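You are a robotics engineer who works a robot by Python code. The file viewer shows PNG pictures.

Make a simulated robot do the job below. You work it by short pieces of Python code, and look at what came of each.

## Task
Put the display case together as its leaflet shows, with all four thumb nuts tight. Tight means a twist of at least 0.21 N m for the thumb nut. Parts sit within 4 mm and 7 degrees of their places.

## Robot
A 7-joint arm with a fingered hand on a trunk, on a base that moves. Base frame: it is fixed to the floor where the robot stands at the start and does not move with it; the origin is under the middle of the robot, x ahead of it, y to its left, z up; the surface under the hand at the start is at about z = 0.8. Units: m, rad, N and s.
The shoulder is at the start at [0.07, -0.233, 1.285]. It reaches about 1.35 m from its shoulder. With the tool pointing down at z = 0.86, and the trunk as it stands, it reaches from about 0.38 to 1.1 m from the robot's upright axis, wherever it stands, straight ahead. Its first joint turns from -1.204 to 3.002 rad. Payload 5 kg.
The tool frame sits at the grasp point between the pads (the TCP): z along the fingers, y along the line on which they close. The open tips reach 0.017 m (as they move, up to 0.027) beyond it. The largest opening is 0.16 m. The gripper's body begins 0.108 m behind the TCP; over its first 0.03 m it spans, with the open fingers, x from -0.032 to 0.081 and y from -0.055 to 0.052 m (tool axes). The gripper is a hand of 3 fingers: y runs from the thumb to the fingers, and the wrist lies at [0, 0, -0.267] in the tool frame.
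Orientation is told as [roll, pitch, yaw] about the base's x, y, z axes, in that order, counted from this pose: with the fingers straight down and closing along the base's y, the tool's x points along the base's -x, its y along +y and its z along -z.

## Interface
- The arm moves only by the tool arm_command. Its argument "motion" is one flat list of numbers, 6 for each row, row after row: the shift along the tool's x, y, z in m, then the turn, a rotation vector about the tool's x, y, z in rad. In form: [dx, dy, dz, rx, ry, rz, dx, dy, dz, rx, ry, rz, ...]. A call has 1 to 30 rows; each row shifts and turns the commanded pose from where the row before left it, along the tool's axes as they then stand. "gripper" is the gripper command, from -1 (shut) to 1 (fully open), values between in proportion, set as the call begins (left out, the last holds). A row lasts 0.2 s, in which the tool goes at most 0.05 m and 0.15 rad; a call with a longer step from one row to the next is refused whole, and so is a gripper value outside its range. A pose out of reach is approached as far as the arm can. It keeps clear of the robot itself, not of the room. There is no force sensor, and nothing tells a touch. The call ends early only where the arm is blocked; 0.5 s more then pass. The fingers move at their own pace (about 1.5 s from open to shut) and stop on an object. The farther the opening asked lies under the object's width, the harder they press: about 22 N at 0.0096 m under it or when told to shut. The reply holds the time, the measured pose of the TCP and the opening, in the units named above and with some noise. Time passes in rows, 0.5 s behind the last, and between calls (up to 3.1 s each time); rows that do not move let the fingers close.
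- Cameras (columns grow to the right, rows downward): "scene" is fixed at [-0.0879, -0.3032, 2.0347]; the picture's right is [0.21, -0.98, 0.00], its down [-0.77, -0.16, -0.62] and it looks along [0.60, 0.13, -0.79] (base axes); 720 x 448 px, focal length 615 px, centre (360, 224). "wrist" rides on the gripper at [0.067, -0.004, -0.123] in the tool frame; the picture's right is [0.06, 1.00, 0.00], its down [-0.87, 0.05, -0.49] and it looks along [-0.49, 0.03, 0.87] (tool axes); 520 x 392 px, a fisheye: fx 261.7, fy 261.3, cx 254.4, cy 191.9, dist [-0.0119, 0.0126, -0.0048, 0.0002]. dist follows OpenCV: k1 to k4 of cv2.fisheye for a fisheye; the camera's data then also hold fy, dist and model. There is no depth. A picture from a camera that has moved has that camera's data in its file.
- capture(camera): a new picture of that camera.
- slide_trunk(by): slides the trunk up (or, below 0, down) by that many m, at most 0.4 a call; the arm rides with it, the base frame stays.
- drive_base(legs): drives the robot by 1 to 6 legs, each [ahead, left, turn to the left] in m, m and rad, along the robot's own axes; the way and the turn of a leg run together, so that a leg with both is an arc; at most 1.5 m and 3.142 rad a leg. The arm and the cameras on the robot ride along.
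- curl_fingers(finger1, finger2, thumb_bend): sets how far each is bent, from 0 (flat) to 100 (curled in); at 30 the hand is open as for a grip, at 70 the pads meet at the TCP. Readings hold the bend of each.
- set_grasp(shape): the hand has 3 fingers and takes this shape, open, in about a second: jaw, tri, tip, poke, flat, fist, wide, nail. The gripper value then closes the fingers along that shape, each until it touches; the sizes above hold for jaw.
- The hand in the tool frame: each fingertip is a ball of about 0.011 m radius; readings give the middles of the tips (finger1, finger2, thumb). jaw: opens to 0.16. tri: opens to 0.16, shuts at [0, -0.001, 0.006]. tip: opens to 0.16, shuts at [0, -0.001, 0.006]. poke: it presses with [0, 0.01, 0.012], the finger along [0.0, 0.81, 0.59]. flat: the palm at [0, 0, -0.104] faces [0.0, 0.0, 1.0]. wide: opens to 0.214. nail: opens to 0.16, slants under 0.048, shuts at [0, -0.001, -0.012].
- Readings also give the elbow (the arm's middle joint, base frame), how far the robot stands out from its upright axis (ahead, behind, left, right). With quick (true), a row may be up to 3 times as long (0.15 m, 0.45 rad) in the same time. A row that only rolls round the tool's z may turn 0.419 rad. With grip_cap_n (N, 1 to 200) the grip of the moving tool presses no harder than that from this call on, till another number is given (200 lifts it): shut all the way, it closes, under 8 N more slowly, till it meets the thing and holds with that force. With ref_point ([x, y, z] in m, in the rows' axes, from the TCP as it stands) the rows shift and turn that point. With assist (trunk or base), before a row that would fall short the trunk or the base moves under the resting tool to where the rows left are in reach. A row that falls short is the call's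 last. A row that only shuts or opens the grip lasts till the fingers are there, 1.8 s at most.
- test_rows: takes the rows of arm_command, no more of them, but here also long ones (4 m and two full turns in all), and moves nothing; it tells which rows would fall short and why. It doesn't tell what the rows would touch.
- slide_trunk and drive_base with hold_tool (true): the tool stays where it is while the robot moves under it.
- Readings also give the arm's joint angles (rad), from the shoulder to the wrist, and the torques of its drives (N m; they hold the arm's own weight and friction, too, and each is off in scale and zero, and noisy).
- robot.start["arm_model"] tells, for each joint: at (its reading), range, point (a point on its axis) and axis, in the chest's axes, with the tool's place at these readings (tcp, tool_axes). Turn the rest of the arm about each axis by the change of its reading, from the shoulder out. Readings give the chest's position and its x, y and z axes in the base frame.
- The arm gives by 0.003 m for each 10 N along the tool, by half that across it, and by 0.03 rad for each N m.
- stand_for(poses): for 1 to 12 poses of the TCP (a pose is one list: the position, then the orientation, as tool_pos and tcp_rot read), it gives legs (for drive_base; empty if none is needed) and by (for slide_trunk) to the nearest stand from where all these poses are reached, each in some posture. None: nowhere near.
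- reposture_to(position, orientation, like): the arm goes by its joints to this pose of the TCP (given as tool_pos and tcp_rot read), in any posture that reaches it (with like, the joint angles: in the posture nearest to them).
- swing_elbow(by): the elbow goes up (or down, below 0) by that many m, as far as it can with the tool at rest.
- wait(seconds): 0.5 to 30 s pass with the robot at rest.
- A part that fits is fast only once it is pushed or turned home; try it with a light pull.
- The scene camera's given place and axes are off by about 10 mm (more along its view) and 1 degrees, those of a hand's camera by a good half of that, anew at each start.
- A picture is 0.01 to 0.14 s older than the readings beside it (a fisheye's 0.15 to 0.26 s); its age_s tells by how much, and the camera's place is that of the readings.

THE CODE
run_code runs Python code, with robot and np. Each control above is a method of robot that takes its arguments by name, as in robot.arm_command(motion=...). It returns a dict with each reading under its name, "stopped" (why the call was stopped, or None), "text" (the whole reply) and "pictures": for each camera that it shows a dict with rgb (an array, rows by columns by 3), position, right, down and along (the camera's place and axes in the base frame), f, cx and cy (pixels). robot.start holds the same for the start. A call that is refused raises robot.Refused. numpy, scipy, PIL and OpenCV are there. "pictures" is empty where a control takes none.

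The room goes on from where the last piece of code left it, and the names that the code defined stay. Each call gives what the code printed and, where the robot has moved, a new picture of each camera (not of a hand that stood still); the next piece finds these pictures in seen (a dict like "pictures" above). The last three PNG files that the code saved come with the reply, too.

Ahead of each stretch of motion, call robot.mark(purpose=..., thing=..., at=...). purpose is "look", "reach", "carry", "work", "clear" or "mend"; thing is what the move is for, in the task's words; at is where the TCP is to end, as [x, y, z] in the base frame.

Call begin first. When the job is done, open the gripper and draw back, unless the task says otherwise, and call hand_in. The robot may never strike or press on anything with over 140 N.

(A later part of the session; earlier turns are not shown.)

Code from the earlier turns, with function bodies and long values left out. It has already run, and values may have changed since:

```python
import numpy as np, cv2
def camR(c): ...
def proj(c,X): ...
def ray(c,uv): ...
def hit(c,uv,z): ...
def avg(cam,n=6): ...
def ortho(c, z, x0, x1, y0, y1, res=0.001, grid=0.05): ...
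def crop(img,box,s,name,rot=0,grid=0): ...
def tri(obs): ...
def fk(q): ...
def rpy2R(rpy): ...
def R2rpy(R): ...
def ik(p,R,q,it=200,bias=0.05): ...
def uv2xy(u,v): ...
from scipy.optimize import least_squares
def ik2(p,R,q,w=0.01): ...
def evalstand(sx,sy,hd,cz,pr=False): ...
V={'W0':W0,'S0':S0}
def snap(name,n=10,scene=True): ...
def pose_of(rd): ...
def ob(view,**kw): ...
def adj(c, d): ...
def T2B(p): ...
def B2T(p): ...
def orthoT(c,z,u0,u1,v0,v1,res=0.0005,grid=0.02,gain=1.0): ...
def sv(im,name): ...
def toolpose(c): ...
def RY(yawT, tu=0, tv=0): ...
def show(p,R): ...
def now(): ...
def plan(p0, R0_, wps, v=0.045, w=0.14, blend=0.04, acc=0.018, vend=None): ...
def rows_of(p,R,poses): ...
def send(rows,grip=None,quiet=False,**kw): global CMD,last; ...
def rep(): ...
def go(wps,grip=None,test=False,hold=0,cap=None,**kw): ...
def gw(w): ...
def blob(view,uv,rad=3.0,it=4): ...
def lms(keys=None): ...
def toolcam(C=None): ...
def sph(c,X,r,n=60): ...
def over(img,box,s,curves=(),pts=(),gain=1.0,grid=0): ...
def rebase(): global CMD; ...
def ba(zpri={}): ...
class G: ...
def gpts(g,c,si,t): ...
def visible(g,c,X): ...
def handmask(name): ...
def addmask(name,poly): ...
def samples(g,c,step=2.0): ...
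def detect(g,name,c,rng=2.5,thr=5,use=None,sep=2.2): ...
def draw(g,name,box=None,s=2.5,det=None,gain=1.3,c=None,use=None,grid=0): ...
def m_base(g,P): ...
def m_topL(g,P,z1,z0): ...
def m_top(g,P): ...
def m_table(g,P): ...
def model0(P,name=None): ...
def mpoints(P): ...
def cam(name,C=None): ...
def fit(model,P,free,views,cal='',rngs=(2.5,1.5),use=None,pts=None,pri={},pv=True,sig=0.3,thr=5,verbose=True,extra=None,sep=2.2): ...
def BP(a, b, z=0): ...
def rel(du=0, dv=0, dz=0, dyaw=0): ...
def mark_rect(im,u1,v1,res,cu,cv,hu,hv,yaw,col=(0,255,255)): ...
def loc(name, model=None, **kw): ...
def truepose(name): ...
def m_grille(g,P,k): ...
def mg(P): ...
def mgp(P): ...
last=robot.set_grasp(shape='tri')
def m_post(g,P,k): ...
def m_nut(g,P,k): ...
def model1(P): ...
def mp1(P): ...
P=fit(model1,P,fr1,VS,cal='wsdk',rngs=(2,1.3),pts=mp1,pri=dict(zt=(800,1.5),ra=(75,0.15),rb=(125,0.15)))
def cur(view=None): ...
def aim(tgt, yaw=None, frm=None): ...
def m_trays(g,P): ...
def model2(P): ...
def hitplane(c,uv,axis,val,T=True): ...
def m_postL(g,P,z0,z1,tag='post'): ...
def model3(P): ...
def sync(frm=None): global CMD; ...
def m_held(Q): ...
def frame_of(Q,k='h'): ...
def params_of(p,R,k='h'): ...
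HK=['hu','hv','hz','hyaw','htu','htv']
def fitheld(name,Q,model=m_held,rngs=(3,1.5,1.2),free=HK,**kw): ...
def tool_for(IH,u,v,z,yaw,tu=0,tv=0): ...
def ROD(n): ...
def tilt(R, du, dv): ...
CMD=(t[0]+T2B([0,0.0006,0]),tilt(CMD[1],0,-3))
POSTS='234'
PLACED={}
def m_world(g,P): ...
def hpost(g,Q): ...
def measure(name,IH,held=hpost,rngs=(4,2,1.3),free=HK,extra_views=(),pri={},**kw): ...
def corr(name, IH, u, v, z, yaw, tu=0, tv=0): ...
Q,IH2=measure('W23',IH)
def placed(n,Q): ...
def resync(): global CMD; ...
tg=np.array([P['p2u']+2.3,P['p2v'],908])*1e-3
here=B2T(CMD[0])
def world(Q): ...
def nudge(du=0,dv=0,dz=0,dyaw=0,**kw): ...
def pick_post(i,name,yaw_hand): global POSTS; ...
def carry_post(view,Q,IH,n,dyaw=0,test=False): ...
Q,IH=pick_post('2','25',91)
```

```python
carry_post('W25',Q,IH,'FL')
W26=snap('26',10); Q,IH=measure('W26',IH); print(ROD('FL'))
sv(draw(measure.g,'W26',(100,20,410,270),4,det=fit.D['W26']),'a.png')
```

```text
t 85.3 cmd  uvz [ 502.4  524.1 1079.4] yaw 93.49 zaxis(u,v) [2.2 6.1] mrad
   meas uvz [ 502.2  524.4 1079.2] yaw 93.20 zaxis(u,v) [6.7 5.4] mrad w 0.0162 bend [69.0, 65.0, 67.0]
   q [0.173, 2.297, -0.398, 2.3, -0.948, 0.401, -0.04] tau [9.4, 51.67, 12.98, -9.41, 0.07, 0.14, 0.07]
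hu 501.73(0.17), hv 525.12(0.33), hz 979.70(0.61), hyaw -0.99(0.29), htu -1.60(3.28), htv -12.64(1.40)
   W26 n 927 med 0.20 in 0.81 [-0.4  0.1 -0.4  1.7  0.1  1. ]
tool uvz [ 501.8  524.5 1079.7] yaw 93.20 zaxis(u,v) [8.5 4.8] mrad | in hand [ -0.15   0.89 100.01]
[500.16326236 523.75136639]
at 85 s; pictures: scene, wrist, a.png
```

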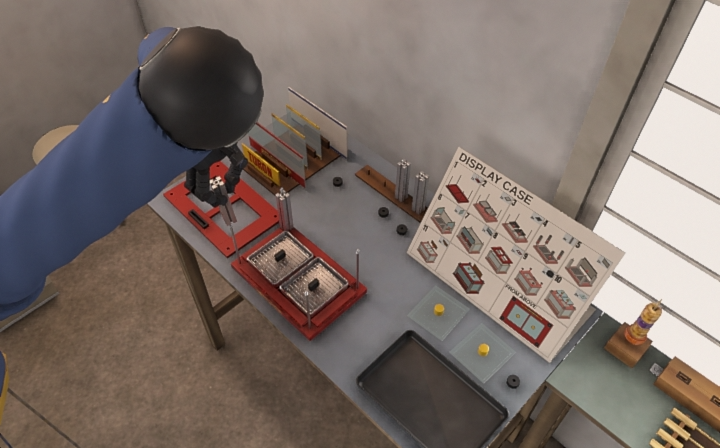

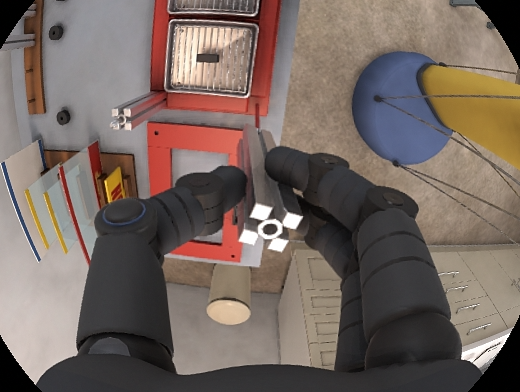

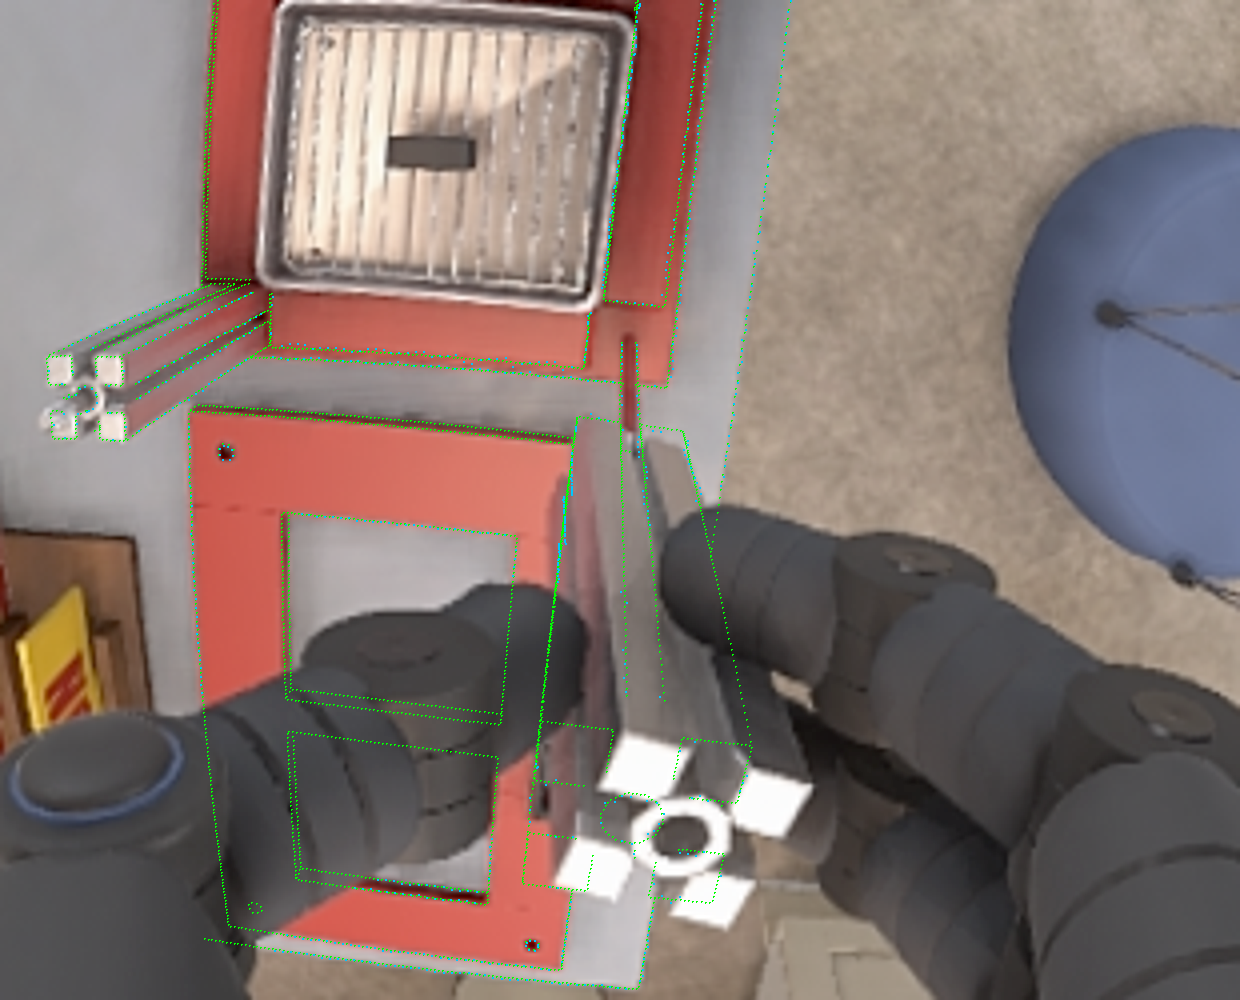

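```python
def ptfit(name,Q,obs,free=HK):
    c=cam(name); L=np.array([o[0] for o in obs],float); U=np.array([o[1] for o in obs],float)
    def f(x):
        q=dict(Q); q.update(zip(free,x)); g=G().fr(*[q[k] for k in HK]); return np.r_[(proj(c,g.X(L))-U).ravel(),(x-[Q[k] for k in free])*0.01]
    s=least_squares(f,[Q[k] for k in free]); Q=dict(Q); Q.update(zip(free,s.x)); print({k:round(Q[k],1) for k in HK},np.abs(s.fun).max().round(2))
    p,R=frame_of(Q); tp,tR=truepose(name); return Q,(tR.T@(p-tp),tR.T@R)
Q,IH=ptfit('W26',dict(Q,hyaw=-20),[((12,-12,130),(255.0,202.8)),((-12,-12,130),(302.3,216.5)),((-12,12,130),(280.5,251.3)),((12,12,130),(238.3,240.8)),((12,-12,0),(244,123)),((-12,-12,0),(267.5,130.8))])
Q,IH=measure('W26',IH,rngs=(2.5,1.5,1.2)); print(last['fingertips'])
sv(draw(measure.g,'W26',(190,90,350,270),6,det=fit.D['W26']),'a.png')
sv(np.hstack([draw(measure.g,'S26',(195,165,250,265),10),over(V['S26']['rgb'],(195,165,250,265),10,gain=1.3)]),'b.png')
```

```text
{'hu': np.float64(505.2), 'hv': np.float64(526.6), 'hz': np.float64(979.1), 'hyaw': np.float64(-14.5), 'htu': np.float64(-14.4), 'htv': np.float64(-87.3)} 0.75
hu 503.34(0.15), hv 526.38(0.22), hz 979.47(0.38), hyaw -14.39(0.21), htu -12.24(1.80), htv -73.46(1.13)
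   W26 n 972 med 0.17 in 0.89 [-0.4  0.1 -0.4  1.7  0.1  0.9]
tool uvz [ 501.8  524.5 1079.7] yaw 93.20 zaxis(u,v) [8.5 4.8] mrad | in hand [ -1.32  -0.8  100.27]
[[0.0159, 0.0134, 0.0035], [-0.0146, 0.0208, 0.006], [0.0002, -0.0174, 0.004]]
at 85 s; pictures: a.png, b.png
```

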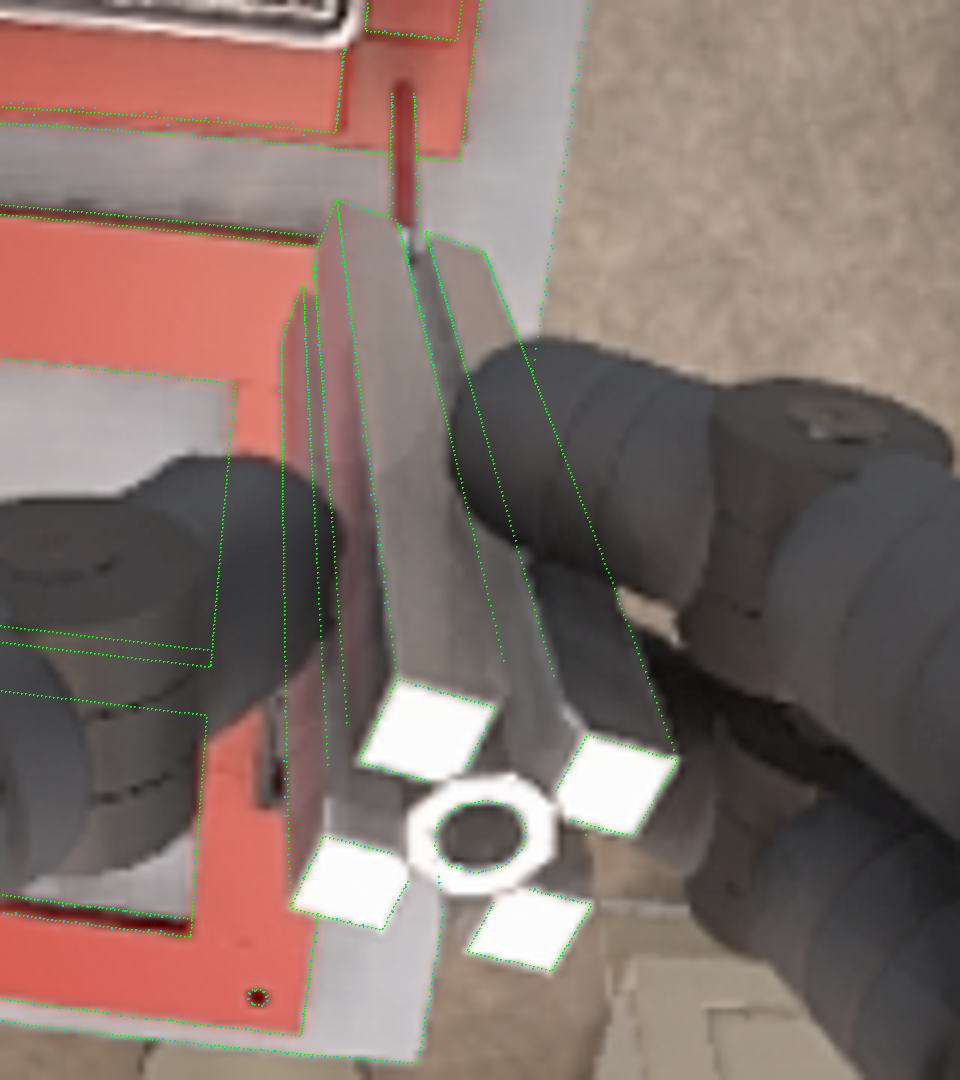

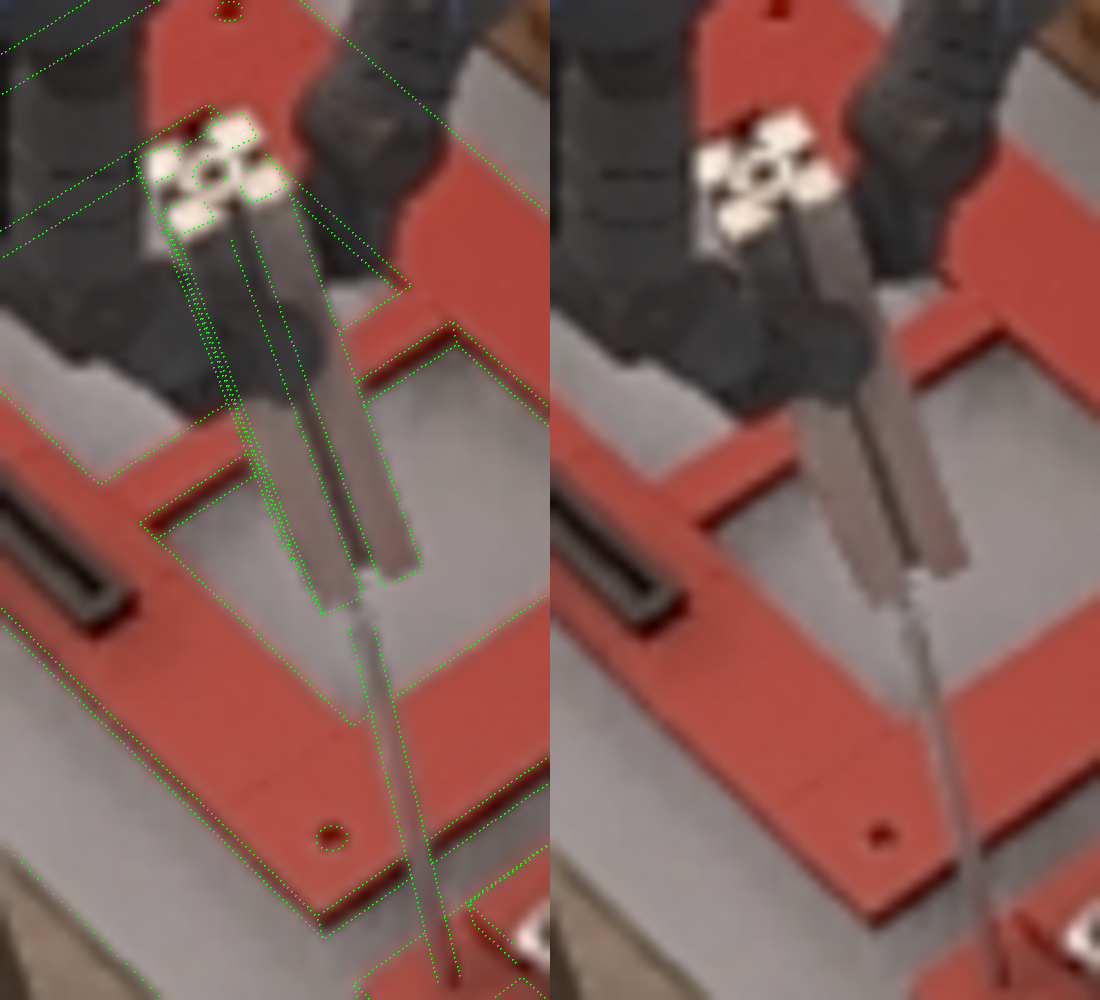

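```python
robot.mark(purpose='carry',thing='second post',at=list(T2B((0.505,0.524,0.921))))
go([corr('W26',IH,*ROD('FL'),977,P['byaw'])],v=0.012,hold=2)
W27=snap('27',10); Q,IH=measure('W27',IH); print(ROD('FL'),last['fingertips'])
sv(draw(measure.g,'W27',(190,90,350,270),5,det=fit.D['W27']),'a.png')
```

```text
t 86.7 cmd  uvz [ 507.2  521.8 1076.7] yaw 108.72 zaxis(u,v) [-73.5  -1.1] mrad
   meas uvz [ 507.6  522.4 1076.9] yaw 108.44 zaxis(u,v) [-74.6  -0.7] mrad w 0.0154 bend [69.0, 65.0, 67.0]
   q [0.133, 2.299, -0.407, 2.246, -0.934, 0.489, -0.349] tau [10.63, 54.31, 12.9, -9.03, -0.06, 0.08, 0.05]
hu 498.69(0.17), hv 525.54(0.22), hz 976.92(0.36), hyaw 0.87(0.20), htu 8.21(1.64), htv 16.78(1.26)
   W27 n 907 med 0.16 in 0.88 [-0.3  1.3 -0.  -0.2  1.3  0.1]
tool uvz [ 506.5  523.2 1077. ] yaw 108.45 zaxis(u,v) [-74.4  -0.3] mrad | in hand [ -2.32  -0.46 100.37]
[500.16326236 523.75136639] [[0.0159, 0.0134, 0.0035], [-0.0146, 0.0208, 0.006], [0.0002, -0.0174, 0.004]]
at 87 s; pictures: scene, wrist, a.png
```

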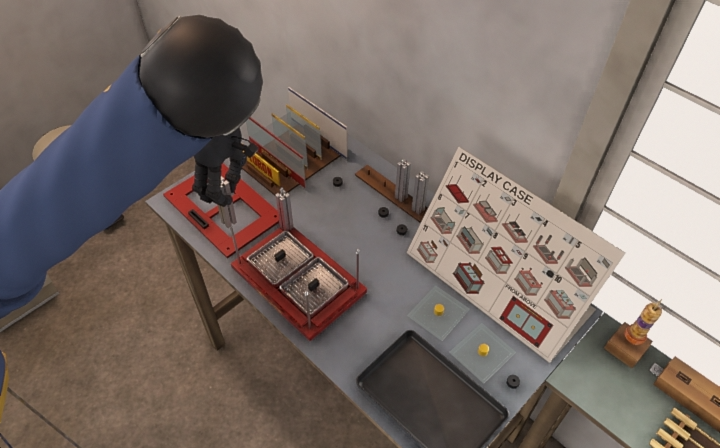

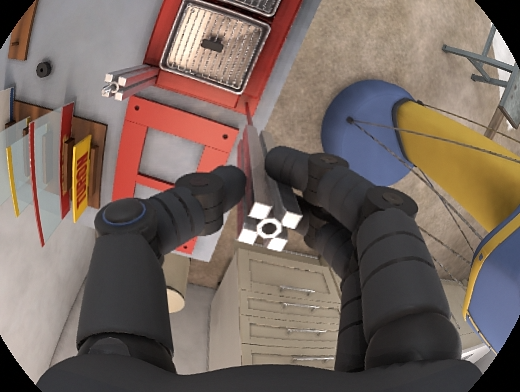

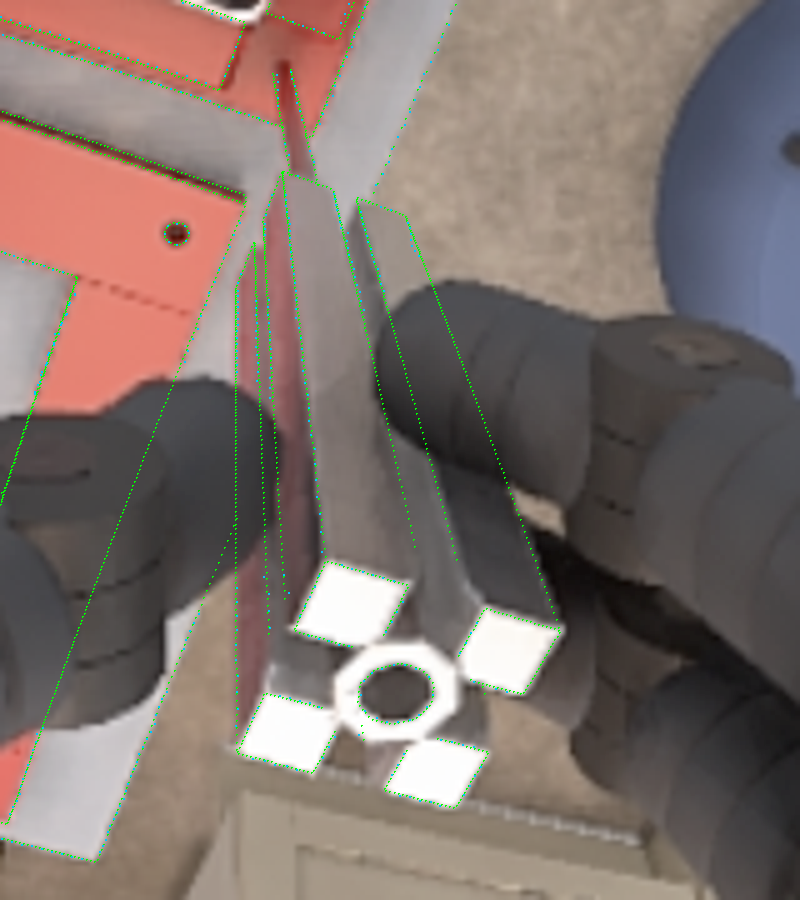

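```python
go([corr('W27',IH,*ROD('FL'),975,P['byaw']),corr('W27',IH,*ROD('FL'),970.5,P['byaw'])],v=0.005,blend=0.001,hold=2)
W28=snap('28',10); Q,IH=measure('W28',IH); print(ROD('FL'))
```

```text
t 87.8 cmd  uvz [ 507.   520.9 1070.4] yaw 108.76 zaxis(u,v) [-56.7  -9.3] mrad
   meas uvz [ 506.8  520.8 1071.3] yaw 108.39 zaxis(u,v) [-57.5  -4.4] mrad w 0.0154 bend [69.0, 65.0, 67.0]
   q [0.127, 2.295, -0.408, 2.257, -0.932, 0.459, -0.339] tau [10.61, 52.46, 13.0, -9.38, -0.08, 0.06, -0.04]
hu 500.58(0.18), hv 523.40(0.22), hz 970.34(0.36), hyaw 0.73(0.20), htu 2.50(1.67), htv -1.80(1.32)
   W28 n 869 med 0.17 in 0.90 [-1.   1.1 -0.8  0.4  1.9 -0.2]
tool uvz [ 506.5  521.6 1070.6] yaw 108.36 zaxis(u,v) [-55.9  -5.8] mrad | in hand [ -2.31  -0.47 100.42]
[500.16326236 523.75136639]
at 88 s; pictures: scene, wrist
```

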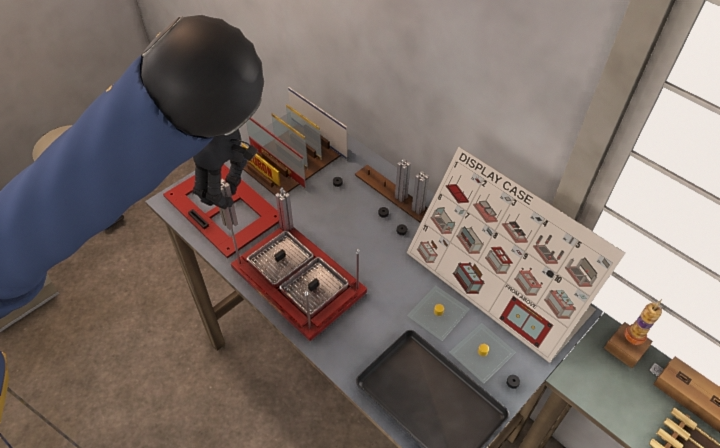

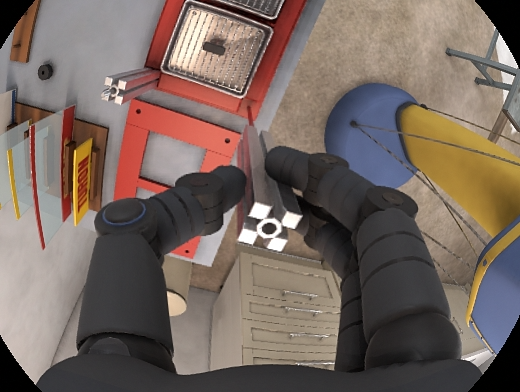

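```python
go([corr('W28',IH,*ROD('FL'),958,P['byaw'])],v=0.006,hold=1)
W29=snap('29',6); Q,IH2=measure('W29',IH)
if abs(IH2[0][2]-IH[0][2])<0.0012 and Q['hz']<961:
    IH=IH2
    go([corr('W29',IH,*ROD('FL'),828,P['byaw']),corr('W29',IH,*ROD('FL'),820.6,P['byaw'])],v=[0.022,0.006],blend=0.002,hold=1)
    W30=snap('30',8); Q,IH2=measure('W30',IH)
```

```text
t 89.0 cmd  uvz [ 506.8  521.5 1058.1] yaw 108.93 zaxis(u,v) [-58.5 -11.9] mrad
   meas uvz [ 506.2  522.3 1058.2] yaw 108.39 zaxis(u,v) [-57.5  -4.4] mrad w 0.0159 bend [69.0, 65.0, 67.0]
   q [0.113, 2.279, -0.41, 2.26, -0.929, 0.435, -0.335] tau [10.63, 53.39, 13.43, -8.4, -0.1, 0.15, 0.08]
hu 499.47(0.18), hv 524.10(0.22), hz 958.84(0.34), hyaw 0.36(0.19), htu 3.83(1.64), htv 7.81(1.34)
   W29 n 881 med 0.16 in 0.88 [ 0.5  1.4 -0.3 -0.7  1.4  0.1]
tool uvz [ 506.1  522.2 1058.9] yaw 108.39 zaxis(u,v) [-56.6  -6.1] mrad | in hand [-2.6700e+00  8.0000e-02  1.0023e+02]
t 91.1 cmd  uvz [506.7 521.6 919.9] yaw 109.47 zaxis(u,v) [-50.5 -16.2] mrad
   meas uvz [506.1 521.7 920.9] yaw 108.96 zaxis(u,v) [-52.7 -12.8] mrad w 0.016 bend [69.0, 65.0, 67.0]
   q [-0.077, 2.108, -0.421, 2.25, -0.874, 0.18, -0.337] tau [13.29, 58.27, 12.5, -3.84, 0.04, 0.09, 0.11]
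hu 500.20(0.28), hv 523.51(0.44), hz 820.49(0.36), hyaw 0.44(0.22), htu -6.06(3.34), htv 1.11(2.29)
   W30 n 1334 med 0.15 in 0.90 [-0.5  0.5  1.2  0.1  0.9  0.9]
tool uvz [506.1 522.8 920.8] yaw 108.86 zaxis(u,v) [-51.6 -12.4] mrad | in hand [-2.1000e+00  2.0000e-02  1.0047e+02]
at 91 s; pictures: scene, wrist
```

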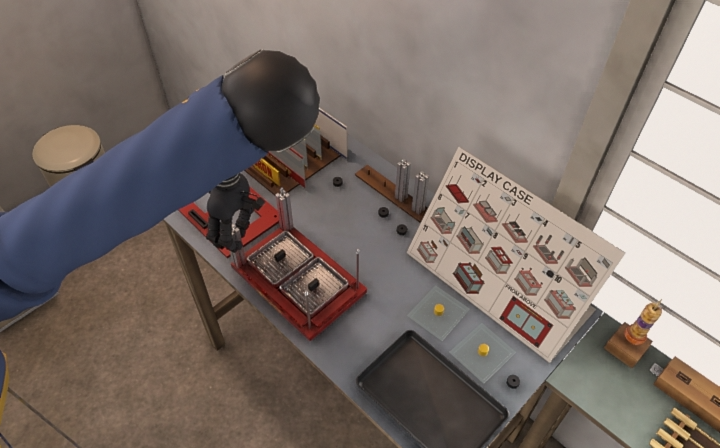

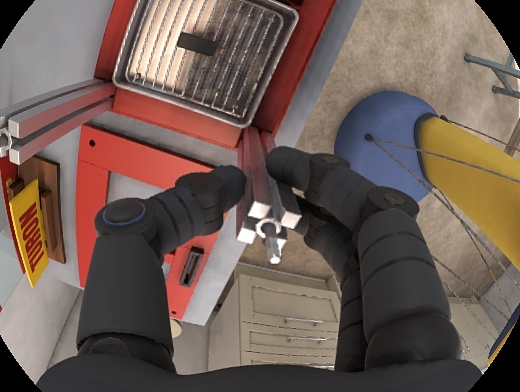

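```python
placed('FL',Q)
robot.mark(purpose='clear',thing='second post',at=list(T2B((0.506,0.522,1.03))))
last=robot.set_grasp(shape='jaw')
resync()
tg=np.array([P['p3u']+2.0,P['p3v']+0.5,908])*1e-3
robot.mark(purpose='reach',thing='third post',at=list(T2B(tg)))
here=B2T(CMD[0])
go([((here[0],here[1],1.035),104),((tg[0],tg[1],1.01),91.0),((tg[0],tg[1],0.955),91.0),(tg,91.0)],grip=gw(0.046),v=[0.045,0.045,0.045,0.02],blend=[0.035,0.04,0.002],hold=2)
W31=snap('31',8)
loc('W31',world); print(show(*truepose('W31')),tg)
Q=fit(world,P,['p3u','p3v','p3yaw','p4u','p4v','p4yaw'],['W31'],pv=False,rngs=(1.5,1.2))
```

```text
t 96.2 cmd  uvz [943.9 406.9 908. ] yaw 91.00 zaxis(u,v) [-0. -0.] mrad
   meas uvz [944.9 406.1 907.8] yaw 90.68 zaxis(u,v) [ 3.1 -5. ] mrad w 0.0454 bend [59.0, 58.0, 59.0]
   q [-0.778, 2.086, -0.147, 1.087, -0.761, 0.73, -0.618] tau [26.24, 55.99, 7.88, -13.54, 0.05, -0.07, 0.03]

   W31 n 963 med 0.18 in 0.84 [-0.8  0.   2.5  1.   5.3 -0.5]
uvz [944.8 406.6 905.6] yaw 90.78 zaxis(u,v) [ 2.  -4.5] mrad [0.9438932  0.40691709 0.908     ]
p3u 941.91(0.04), p3v 406.45(0.04), p3yaw 1.17(0.20), p4u 943.06(0.03), p4v 346.47(0.02), p4yaw 0.90(0.13)
   W31 n 960 med 0.15 in 0.88
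at 96 s; pictures: scene, wrist
```

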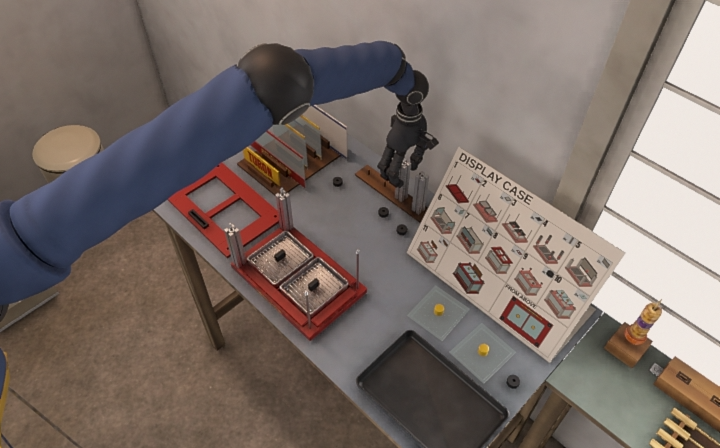

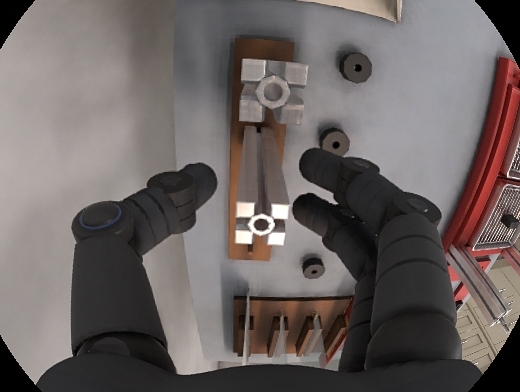

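```python
nudge(-0.7,0.4,0,0.3)
Q,IH=pick_post('3','32',91)
carry_post('W32',Q,IH,'FR',test=True)
```

```text
t 98.9 cmd  uvz [943.2 407.3 908. ] yaw 91.30 zaxis(u,v) [-0. -0.] mrad
   meas uvz [943.2 406.4 907.2] yaw 91.20 zaxis(u,v) [ 2.1 -3. ] mrad w 0.0159 bend [69.0, 65.0, 67.0]
   q [-0.773, 2.086, -0.152, 1.094, -0.759, 0.728, -0.625] tau [25.96, 57.35, 8.31, -13.81, 0.03, 0.15, 0.11]
Traceback (most recent call last):
  File "code65", line 3, in <module>
    Q,IH=pick_post('3','32',91)
         ~~~~~~~~~^^^^^^^^^^^^^
  File "code58", line 6, in pick_post
    send([np.zeros(6)],grip=-1,grip_cap_n=18); assert 0.017<last['gripper_width']<0.025
                                                      ^^^^^^^^^^^^^^^^^^^^^^^^^^^^^^^^^
AssertionError
at 99 s; pictures: scene, wrist
```

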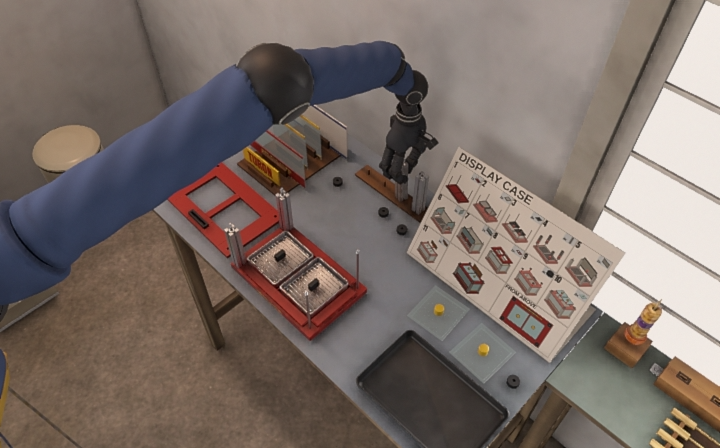

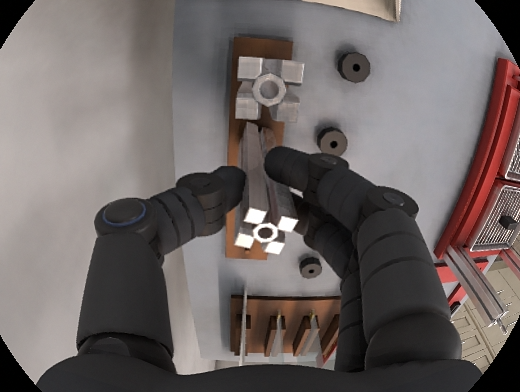

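```python
W32=snap('32',8); POSTS='4'
IHn=IH
Q,IH=measure('W32',IHn,rngs=(6,4,2,1.3))
sv(draw(measure.g,'W32',(190,90,350,270),5,det=fit.D['W32']),'a.png')
```

```text
hu 942.59(0.12), hv 406.14(0.20), hz 807.95(0.34), hyaw -13.67(0.21), htu -48.68(1.75), htv -40.67(0.99)
   W32 n 921 med 0.14 in 0.89 [-1.5  0.5  1.3  0.5  4.  -0.3]
tool uvz [942.8 407.4 906.8] yaw 91.33 zaxis(u,v) [ 3.2 -2.8] mrad | in hand [ 0.92  0.58 98.81]
at 99 s; pictures: a.png
```

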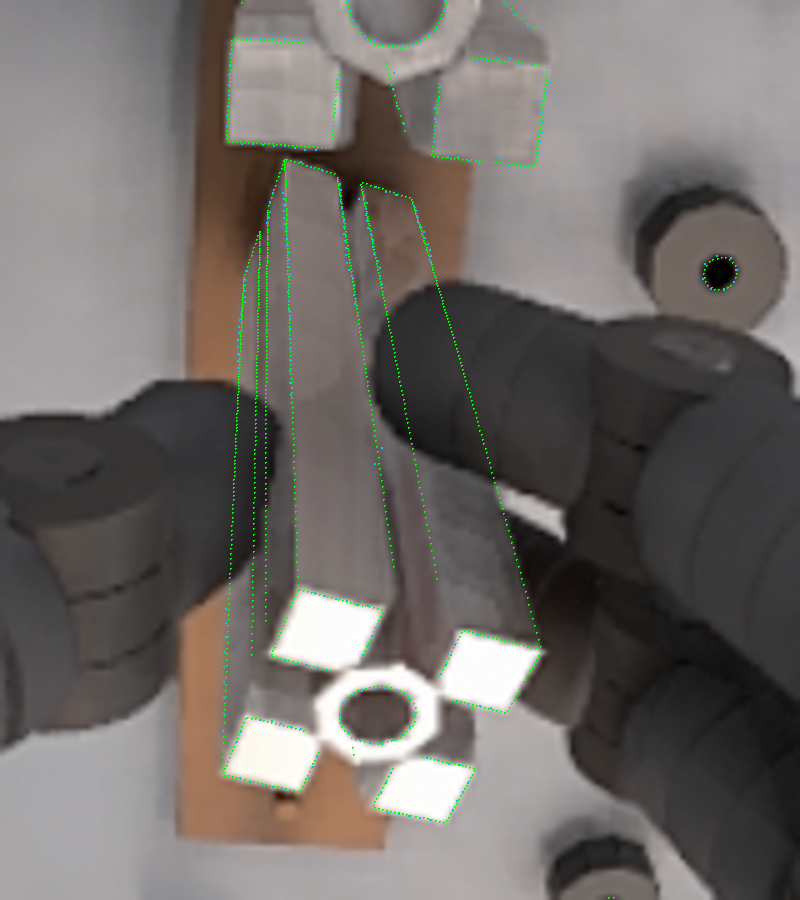

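```python
def carry_post(view,Q,IH,n,dyaw=0,test=False,zend=979):
    q=rel(0,0,45); a=corr(view,IH,Q['hu'],Q['hv'],1005,Q['hyaw']); b=corr(view,IH,*ROD(n),1000,P['byaw']+dyaw); c=corr(view,IH,*ROD(n),zend,P['byaw']+dyaw)
    if test: go([q,a,b,c],test=True); return
    robot.mark(purpose='carry',thing='post',at=list(T2B((c[0][0],c[0][1],0.921))))
    go([q,a,b,c],v=[0.02,0.045,0.045,0.018],blend=[0.005,0.04,0.012],hold=2)
carry_post('W32',Q,IH,'FR',test=True)
carry_post('W32',Q,IH,'FR')
W33=snap('33',10); Q,IH=measure('W33',IH,rngs=(6,4,2,1.3)); print(ROD('FR'))
sv(draw(measure.g,'W33',(130,70,370,290),4.5,det=fit.D['W33']),'a.png')
```

```text
17 every row is in reach
fingertips at the last pose, as now bent (base frame): [[0.556, -0.064, 1.073], [0.56, -0.034, 1.073], [0.59, -0.059, 1.074]]
t 104.0 cmd  uvz [ 509.5  271.4 1078.9] yaw 105.82 zaxis(u,v) [-51.6  36.9] mrad
   meas uvz [ 510.   272.1 1078.6] yaw 105.58 zaxis(u,v) [-52.4  35.2] mrad w 0.0128 bend [70.0, 65.0, 67.0]
   q [0.658, 2.4, -1.018, 2.176, -1.066, 0.475, -0.836] tau [-5.97, 47.86, 14.66, -9.13, 0.09, 0.18, 0.03]
hu 504.01(0.18), hv 277.50(0.24), hz 979.28(0.44), hyaw -1.36(0.22), htu 33.40(1.79), htv -6.80(1.31)
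   W33 n 730 med 0.17 in 0.89 [ 0.8  0.5 -0.5 -0.1  1.6 -1.1]
tool uvz [ 509.   271.6 1078. ] yaw 105.64 zaxis(u,v) [-52.9  36.5] mrad | in hand [-2.11 -0.84 99.03]
[504.08205586 273.87288056]
at 104 s; pictures: scene, wrist, a.png
```

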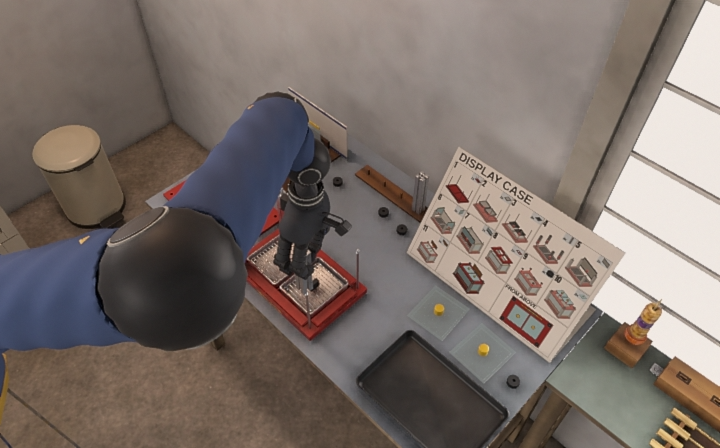

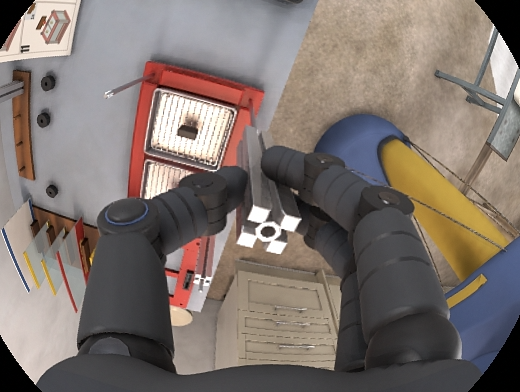

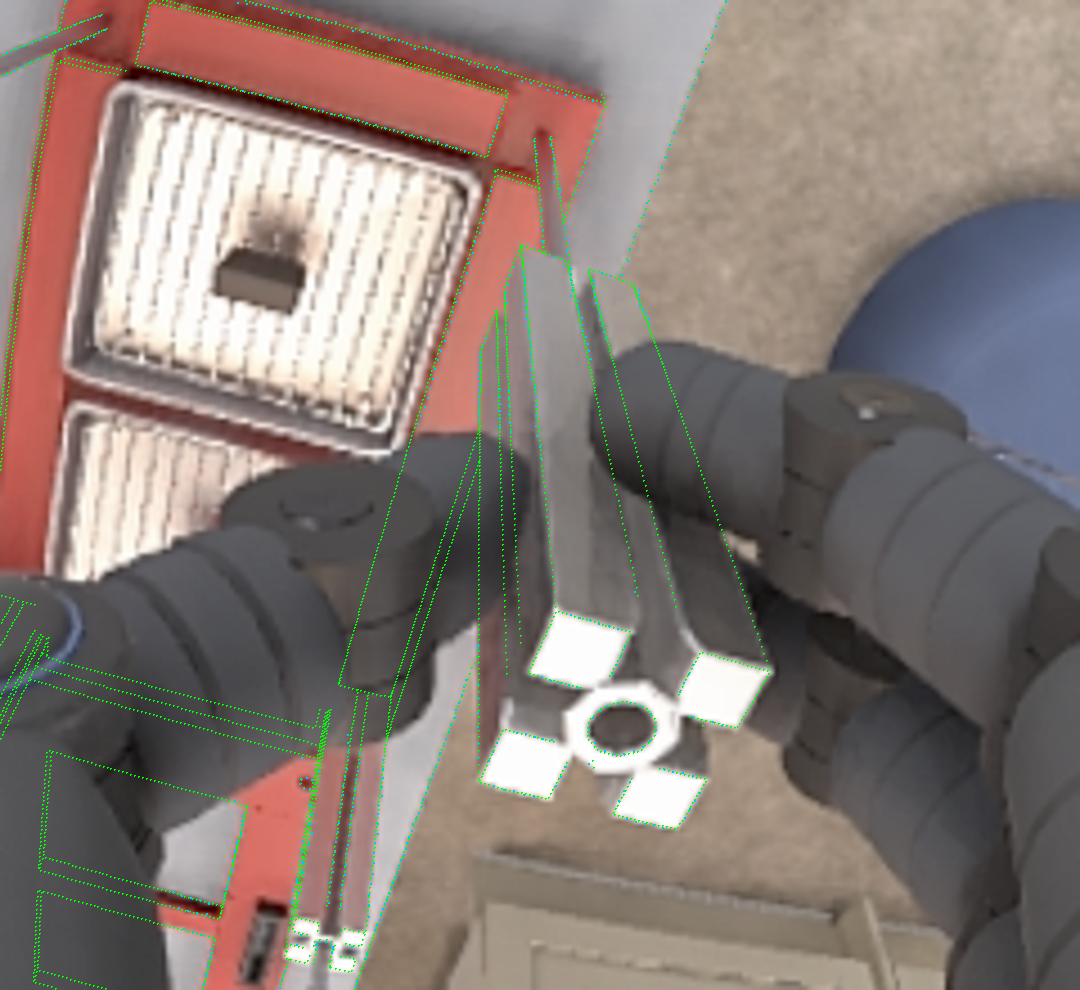

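```python
go([corr('W33',IH,*ROD('FR'),975.5,P['byaw'])],v=0.008,hold=2)
W34=snap('34',10); Q,IH=measure('W34',IH); print(ROD('FR'))
```

```text
t 104.8 cmd  uvz [ 510.3  271.3 1075.2] yaw 108.05 zaxis(u,v) [-58.5   1.2] mrad
   meas uvz [ 510.7  272.2 1073.6] yaw 107.87 zaxis(u,v) [-58.7   6.2] mrad w 0.0128 bend [70.0, 65.0, 67.0]
   q [0.63, 2.391, -1.002, 2.18, -1.077, 0.461, -0.864] tau [-5.35, 48.75, 14.98, -7.86, -0.25, 0.0, 0.03]
hu 504.06(0.19), hv 275.19(0.25), hz 974.91(0.43), hyaw 0.94(0.21), htu 8.96(1.86), htv -1.53(1.34)
   W34 n 725 med 0.17 in 0.86 [ 0.5  0.1 -0.8 -0.6  0.3 -2.3]
tool uvz [ 509.7  271.9 1073.8] yaw 107.94 zaxis(u,v) [-57.7   6.4] mrad | in hand [-2.47 -0.89 99.05]
[504.08205586 273.87288056]
at 105 s; pictures: scene, wrist
```

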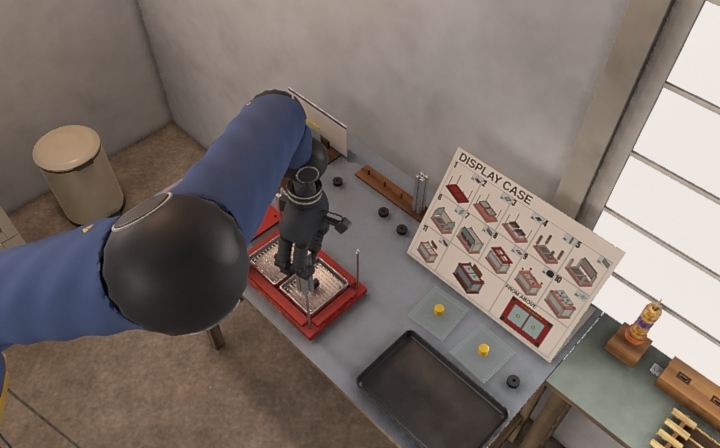

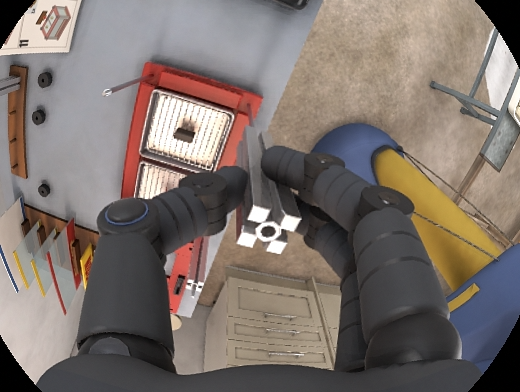

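```python
def feed(view,IH,n,k,dyaw=0):
    y=P['byaw']+dyaw
    go([corr(view,IH,*ROD(n),973.8,y),corr(view,IH,*ROD(n),961,y)],v=0.005,blend=0.0005,hold=1)
    snap(str(k),6); v='W%d'%k; Q,IH2=measure(v,IH)
    if abs(IH2[0][2]-IH[0][2])<0.0012 and Q['hz']<963.5 and np.hypot(*(np.array([Q['hu'],Q['hv']])-ROD(n)))<1.6:
        go([corr(v,IH2,*ROD(n),828,y),corr(v,IH2,*ROD(n),820.6,y)],v=[0.022,0.006],blend=0.002,hold=1)
        snap(str(k+1),8); Q,IH2=measure('W%d'%(k+1),IH2)
    else: print('NOT FREE')
    return Q,IH2
Q,IH=feed('W34',IH,'FR',35)
```

```text
t 105.8 cmd  uvz [ 510.5  270.9 1061.3] yaw 108.00 zaxis(u,v) [-60.   -7.7] mrad
   meas uvz [ 509.4  271.3 1059.9] yaw 107.87 zaxis(u,v) [-59.8  -6.7] mrad w 0.0128 bend [70.0, 65.0, 67.0]
   q [0.625, 2.375, -1.018, 2.187, -1.07, 0.431, -0.855] tau [-4.56, 49.88, 14.79, -8.09, -0.06, 0.07, 0.09]
hu 503.33(0.18), hv 272.90(0.25), hz 962.19(0.41), hyaw 1.06(0.21), htu -3.66(1.86), htv 0.65(1.31)
   W35 n 707 med 0.17 in 0.90 [ 0.2  0.3 -0.9  0.4 -1.3 -0.6]
tool uvz [ 509.1  270.9 1061. ] yaw 107.95 zaxis(u,v) [-59.5  -5.3] mrad | in hand [-2.35 -0.85 99.  ]
t 107.9 cmd  uvz [511.2 271.5 919.7] yaw 107.84 zaxis(u,v) [-59.4  -3.9] mrad
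   meas uvz [510.2 271.5 919.3] yaw 107.87 zaxis(u,v) [-59.8  -6.7] mrad w 0.0136 bend [70.0, 65.0, 67.0]
   q [0.639, 2.208, -1.232, 2.176, -0.941, 0.202, -0.836] tau [-3.41, 51.41, 12.81, -4.72, -0.22, -0.06, -0.03]
hu 503.98(0.32), hv 273.89(0.49), hz 820.29(0.43), hyaw 0.41(0.24), htu -8.49(3.62), htv 2.97(2.41)
   W36 n 1117 med 0.17 in 0.86 [0.3 0.5 1.1 0.4 1.8 1.2]
tool uvz [509.7 272.3 919.4] yaw 107.89 zaxis(u,v) [-60.9  -6.9] mrad | in hand [-2.11 -1.   99.29]
at 108 s; pictures: scene, wrist
```

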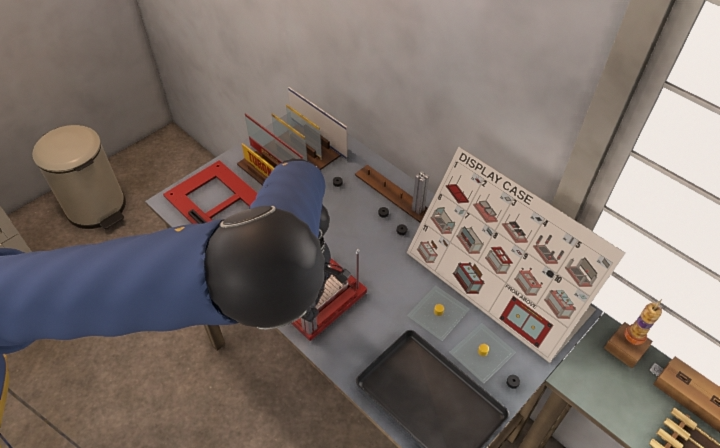

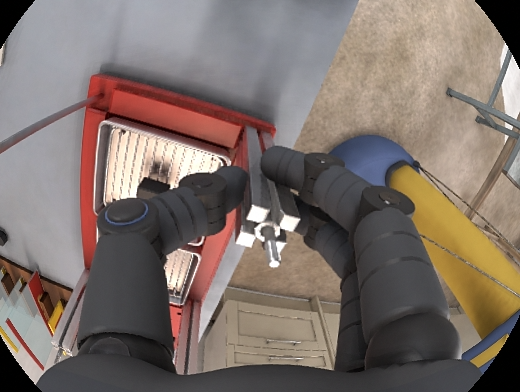

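```python
placed('FR',Q)
robot.mark(purpose='clear',thing='third post',at=list(T2B((0.51,0.272,1.03))))
send([np.zeros(6)],grip=gw(0.050),quiet=True)
resync()
yh=-73.5; Rh=RY(yh)
tg=np.array([P['p4u'],P['p4v'],908])*1e-3-B2T(Rh@np.array([-0.0015,0.004,0]))
robot.mark(purpose='reach',thing='fourth post',at=list(T2B(tg)))
here=B2T(CMD[0])
wp=[((here[0],here[1],1.035),100),((0.70,0.33,1.04),15),((0.90,0.355,1.02),-66),((tg[0],tg[1],1.0),yh),((tg[0],tg[1],0.955),yh),(tg,yh)]
kw=dict(v=[0.045,0.045,0.045,0.045,0.045,0.02],blend=[0.035,0.06,0.03,0.02,0.002],w=0.148)
go(wp,test=True,**kw); print(len(plan(*CMD,[(T2B(a[0]),RY(a[1])) for a in wp],**kw)))
```

```text
29 every row is in reach
fingertips at the last pose, as now bent (base frame): [[1.013, -0.227, 0.904], [1.005, -0.256, 0.903], [0.94, -0.22, 0.905]]
29
at 109 s; pictures: scene, wrist
```

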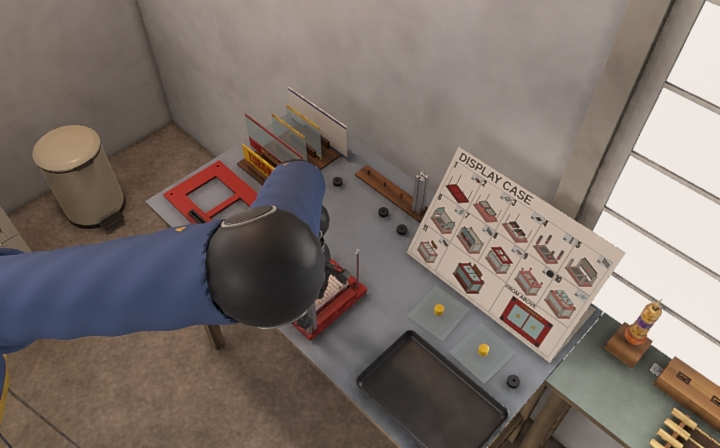

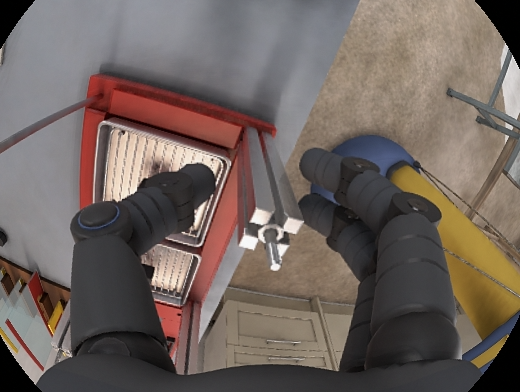

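```python
go(wp,hold=1,**kw)
W37=snap('37',8)
loc('W37',world,rngs=(4,2.5,1.3)); print(show(*truepose('W37')),tg); print(show(*now()))
sv(draw(world(P),'W37',det=fit.D['W37']),'a.png')
```

```text
t 116.4 cmd  uvz [938.8 346.8 908. ] yaw -73.50 zaxis(u,v) [-0. -0.] mrad
   meas uvz [940.3 345.8 911.2] yaw -73.53 zaxis(u,v) [4.5 2.4] mrad w 0.0485 bend [58.0, 58.0, 58.0]
   q [-0.7, 1.965, -0.061, 1.033, -0.979, 0.641, 2.023] tau [21.94, 65.1, 10.39, -12.34, 0.0, 0.09, 0.12]

   W37 n 469 med 0.34 in 0.68 [-1.4 -1.3  1.6 -0.1  1.3 -0.6]
uvz [939.1 344.4 908.7] yaw -73.61 zaxis(u,v) [1.5 0.9] mrad [0.93883495 0.34679873 0.908     ]
uvz [940.4 344.5 910.8] yaw -73.68 zaxis(u,v) [0.7 0.7] mrad
at 116 s; pictures: scene, wrist, a.png
```

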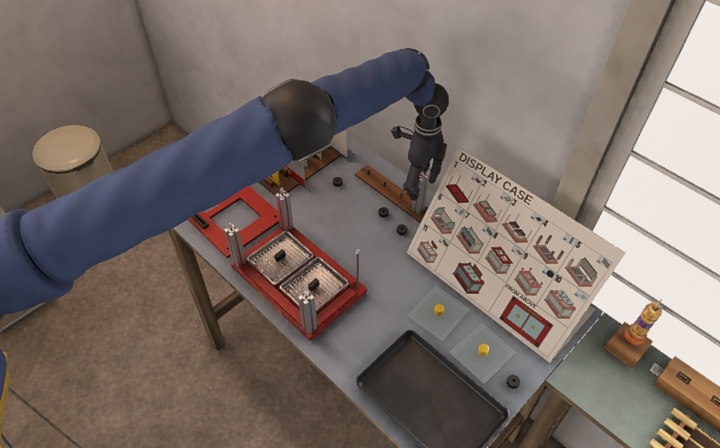

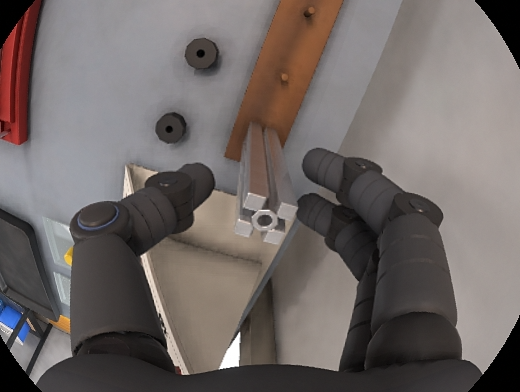

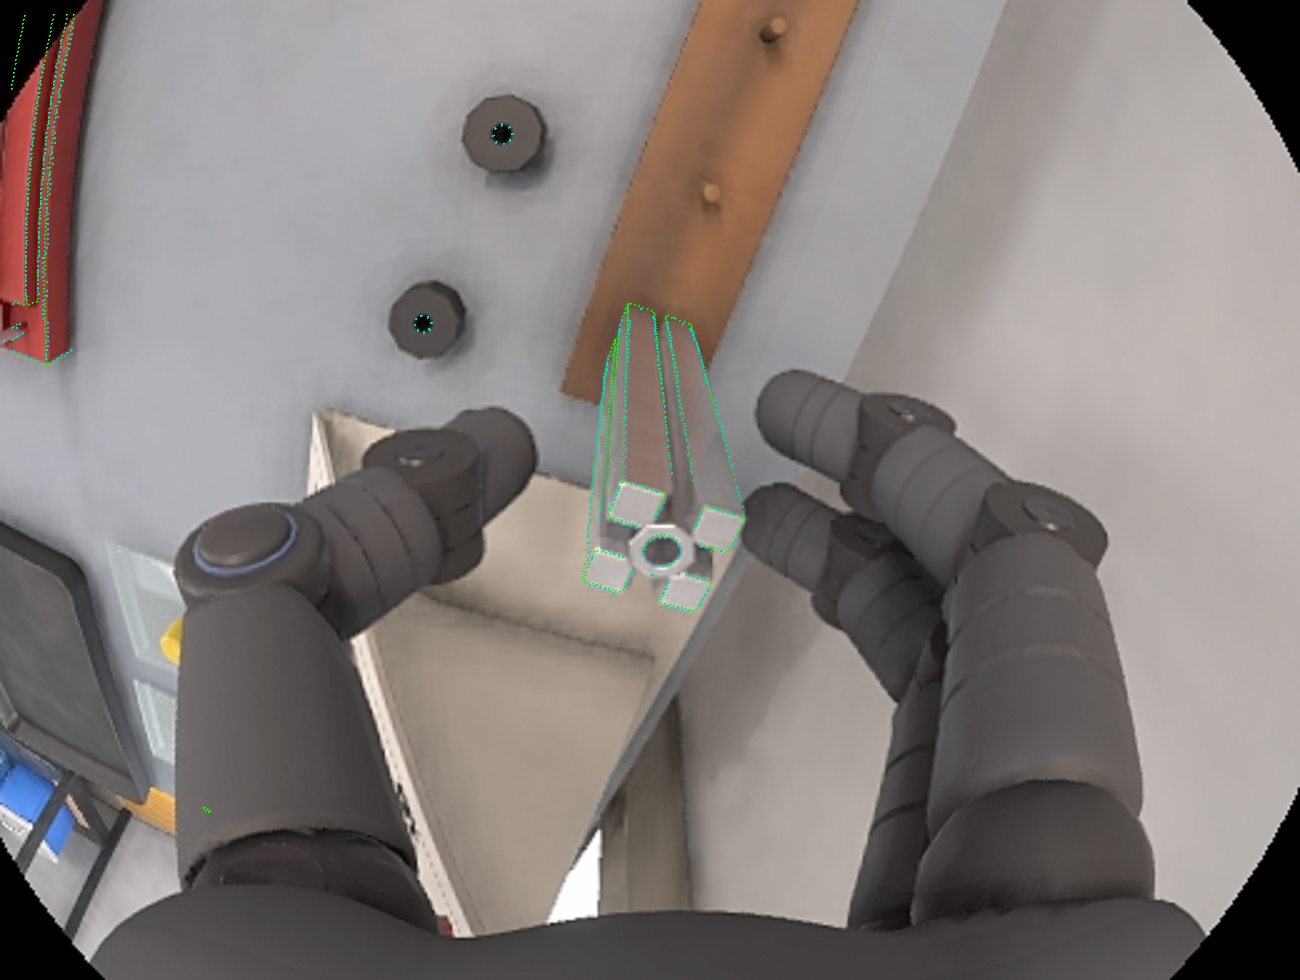

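```python
nudge(-0.2,2.0,0,0.1)
send([np.zeros(6)],grip=-1,grip_cap_n=18)
W38=snap('38',8); POSTS=''
tp,tR=truepose('W38'); g=G().fr(P['p4u'],P['p4v'],P['pz0'],P['p4yaw'])
Q,IH=measure('W38',(tR.T@(g.p-tp),tR.T@g.R),rngs=(6,4,2,1.3))
sv(draw(measure.g,'W38',(190,90,350,270),5,det=fit.D['W38']),'a.png')
```

```text
t 118.7 cmd  uvz [938.6 348.8 908. ] yaw -73.40 zaxis(u,v) [-0. -0.] mrad
   meas uvz [940.8 348.2 910.3] yaw -73.53 zaxis(u,v) [4.5 2.4] mrad w 0.0145 bend [68.0, 65.0, 66.0]
   q [-0.7, 1.965, -0.059, 1.035, -0.979, 0.639, 2.025] tau [22.01, 63.12, 10.16, -12.26, 0.05, 0.11, 0.06]
hu 943.49(0.24), hv 345.97(0.31), hz 807.93(0.56), hyaw -1.09(0.26), htu 9.41(2.45), htv -15.62(1.65)
   W38 n 402 med 0.33 in 0.70 [-1.9  0.5 -0.2 -0.8 -1.8 -1.5]
tool uvz [938.6 346.1 910.1] yaw -73.59 zaxis(u,v) [-0.9 -3.5] mrad | in hand [ -1.17   4.81 102.2 ]
at 119 s; pictures: scene, wrist, a.png
```

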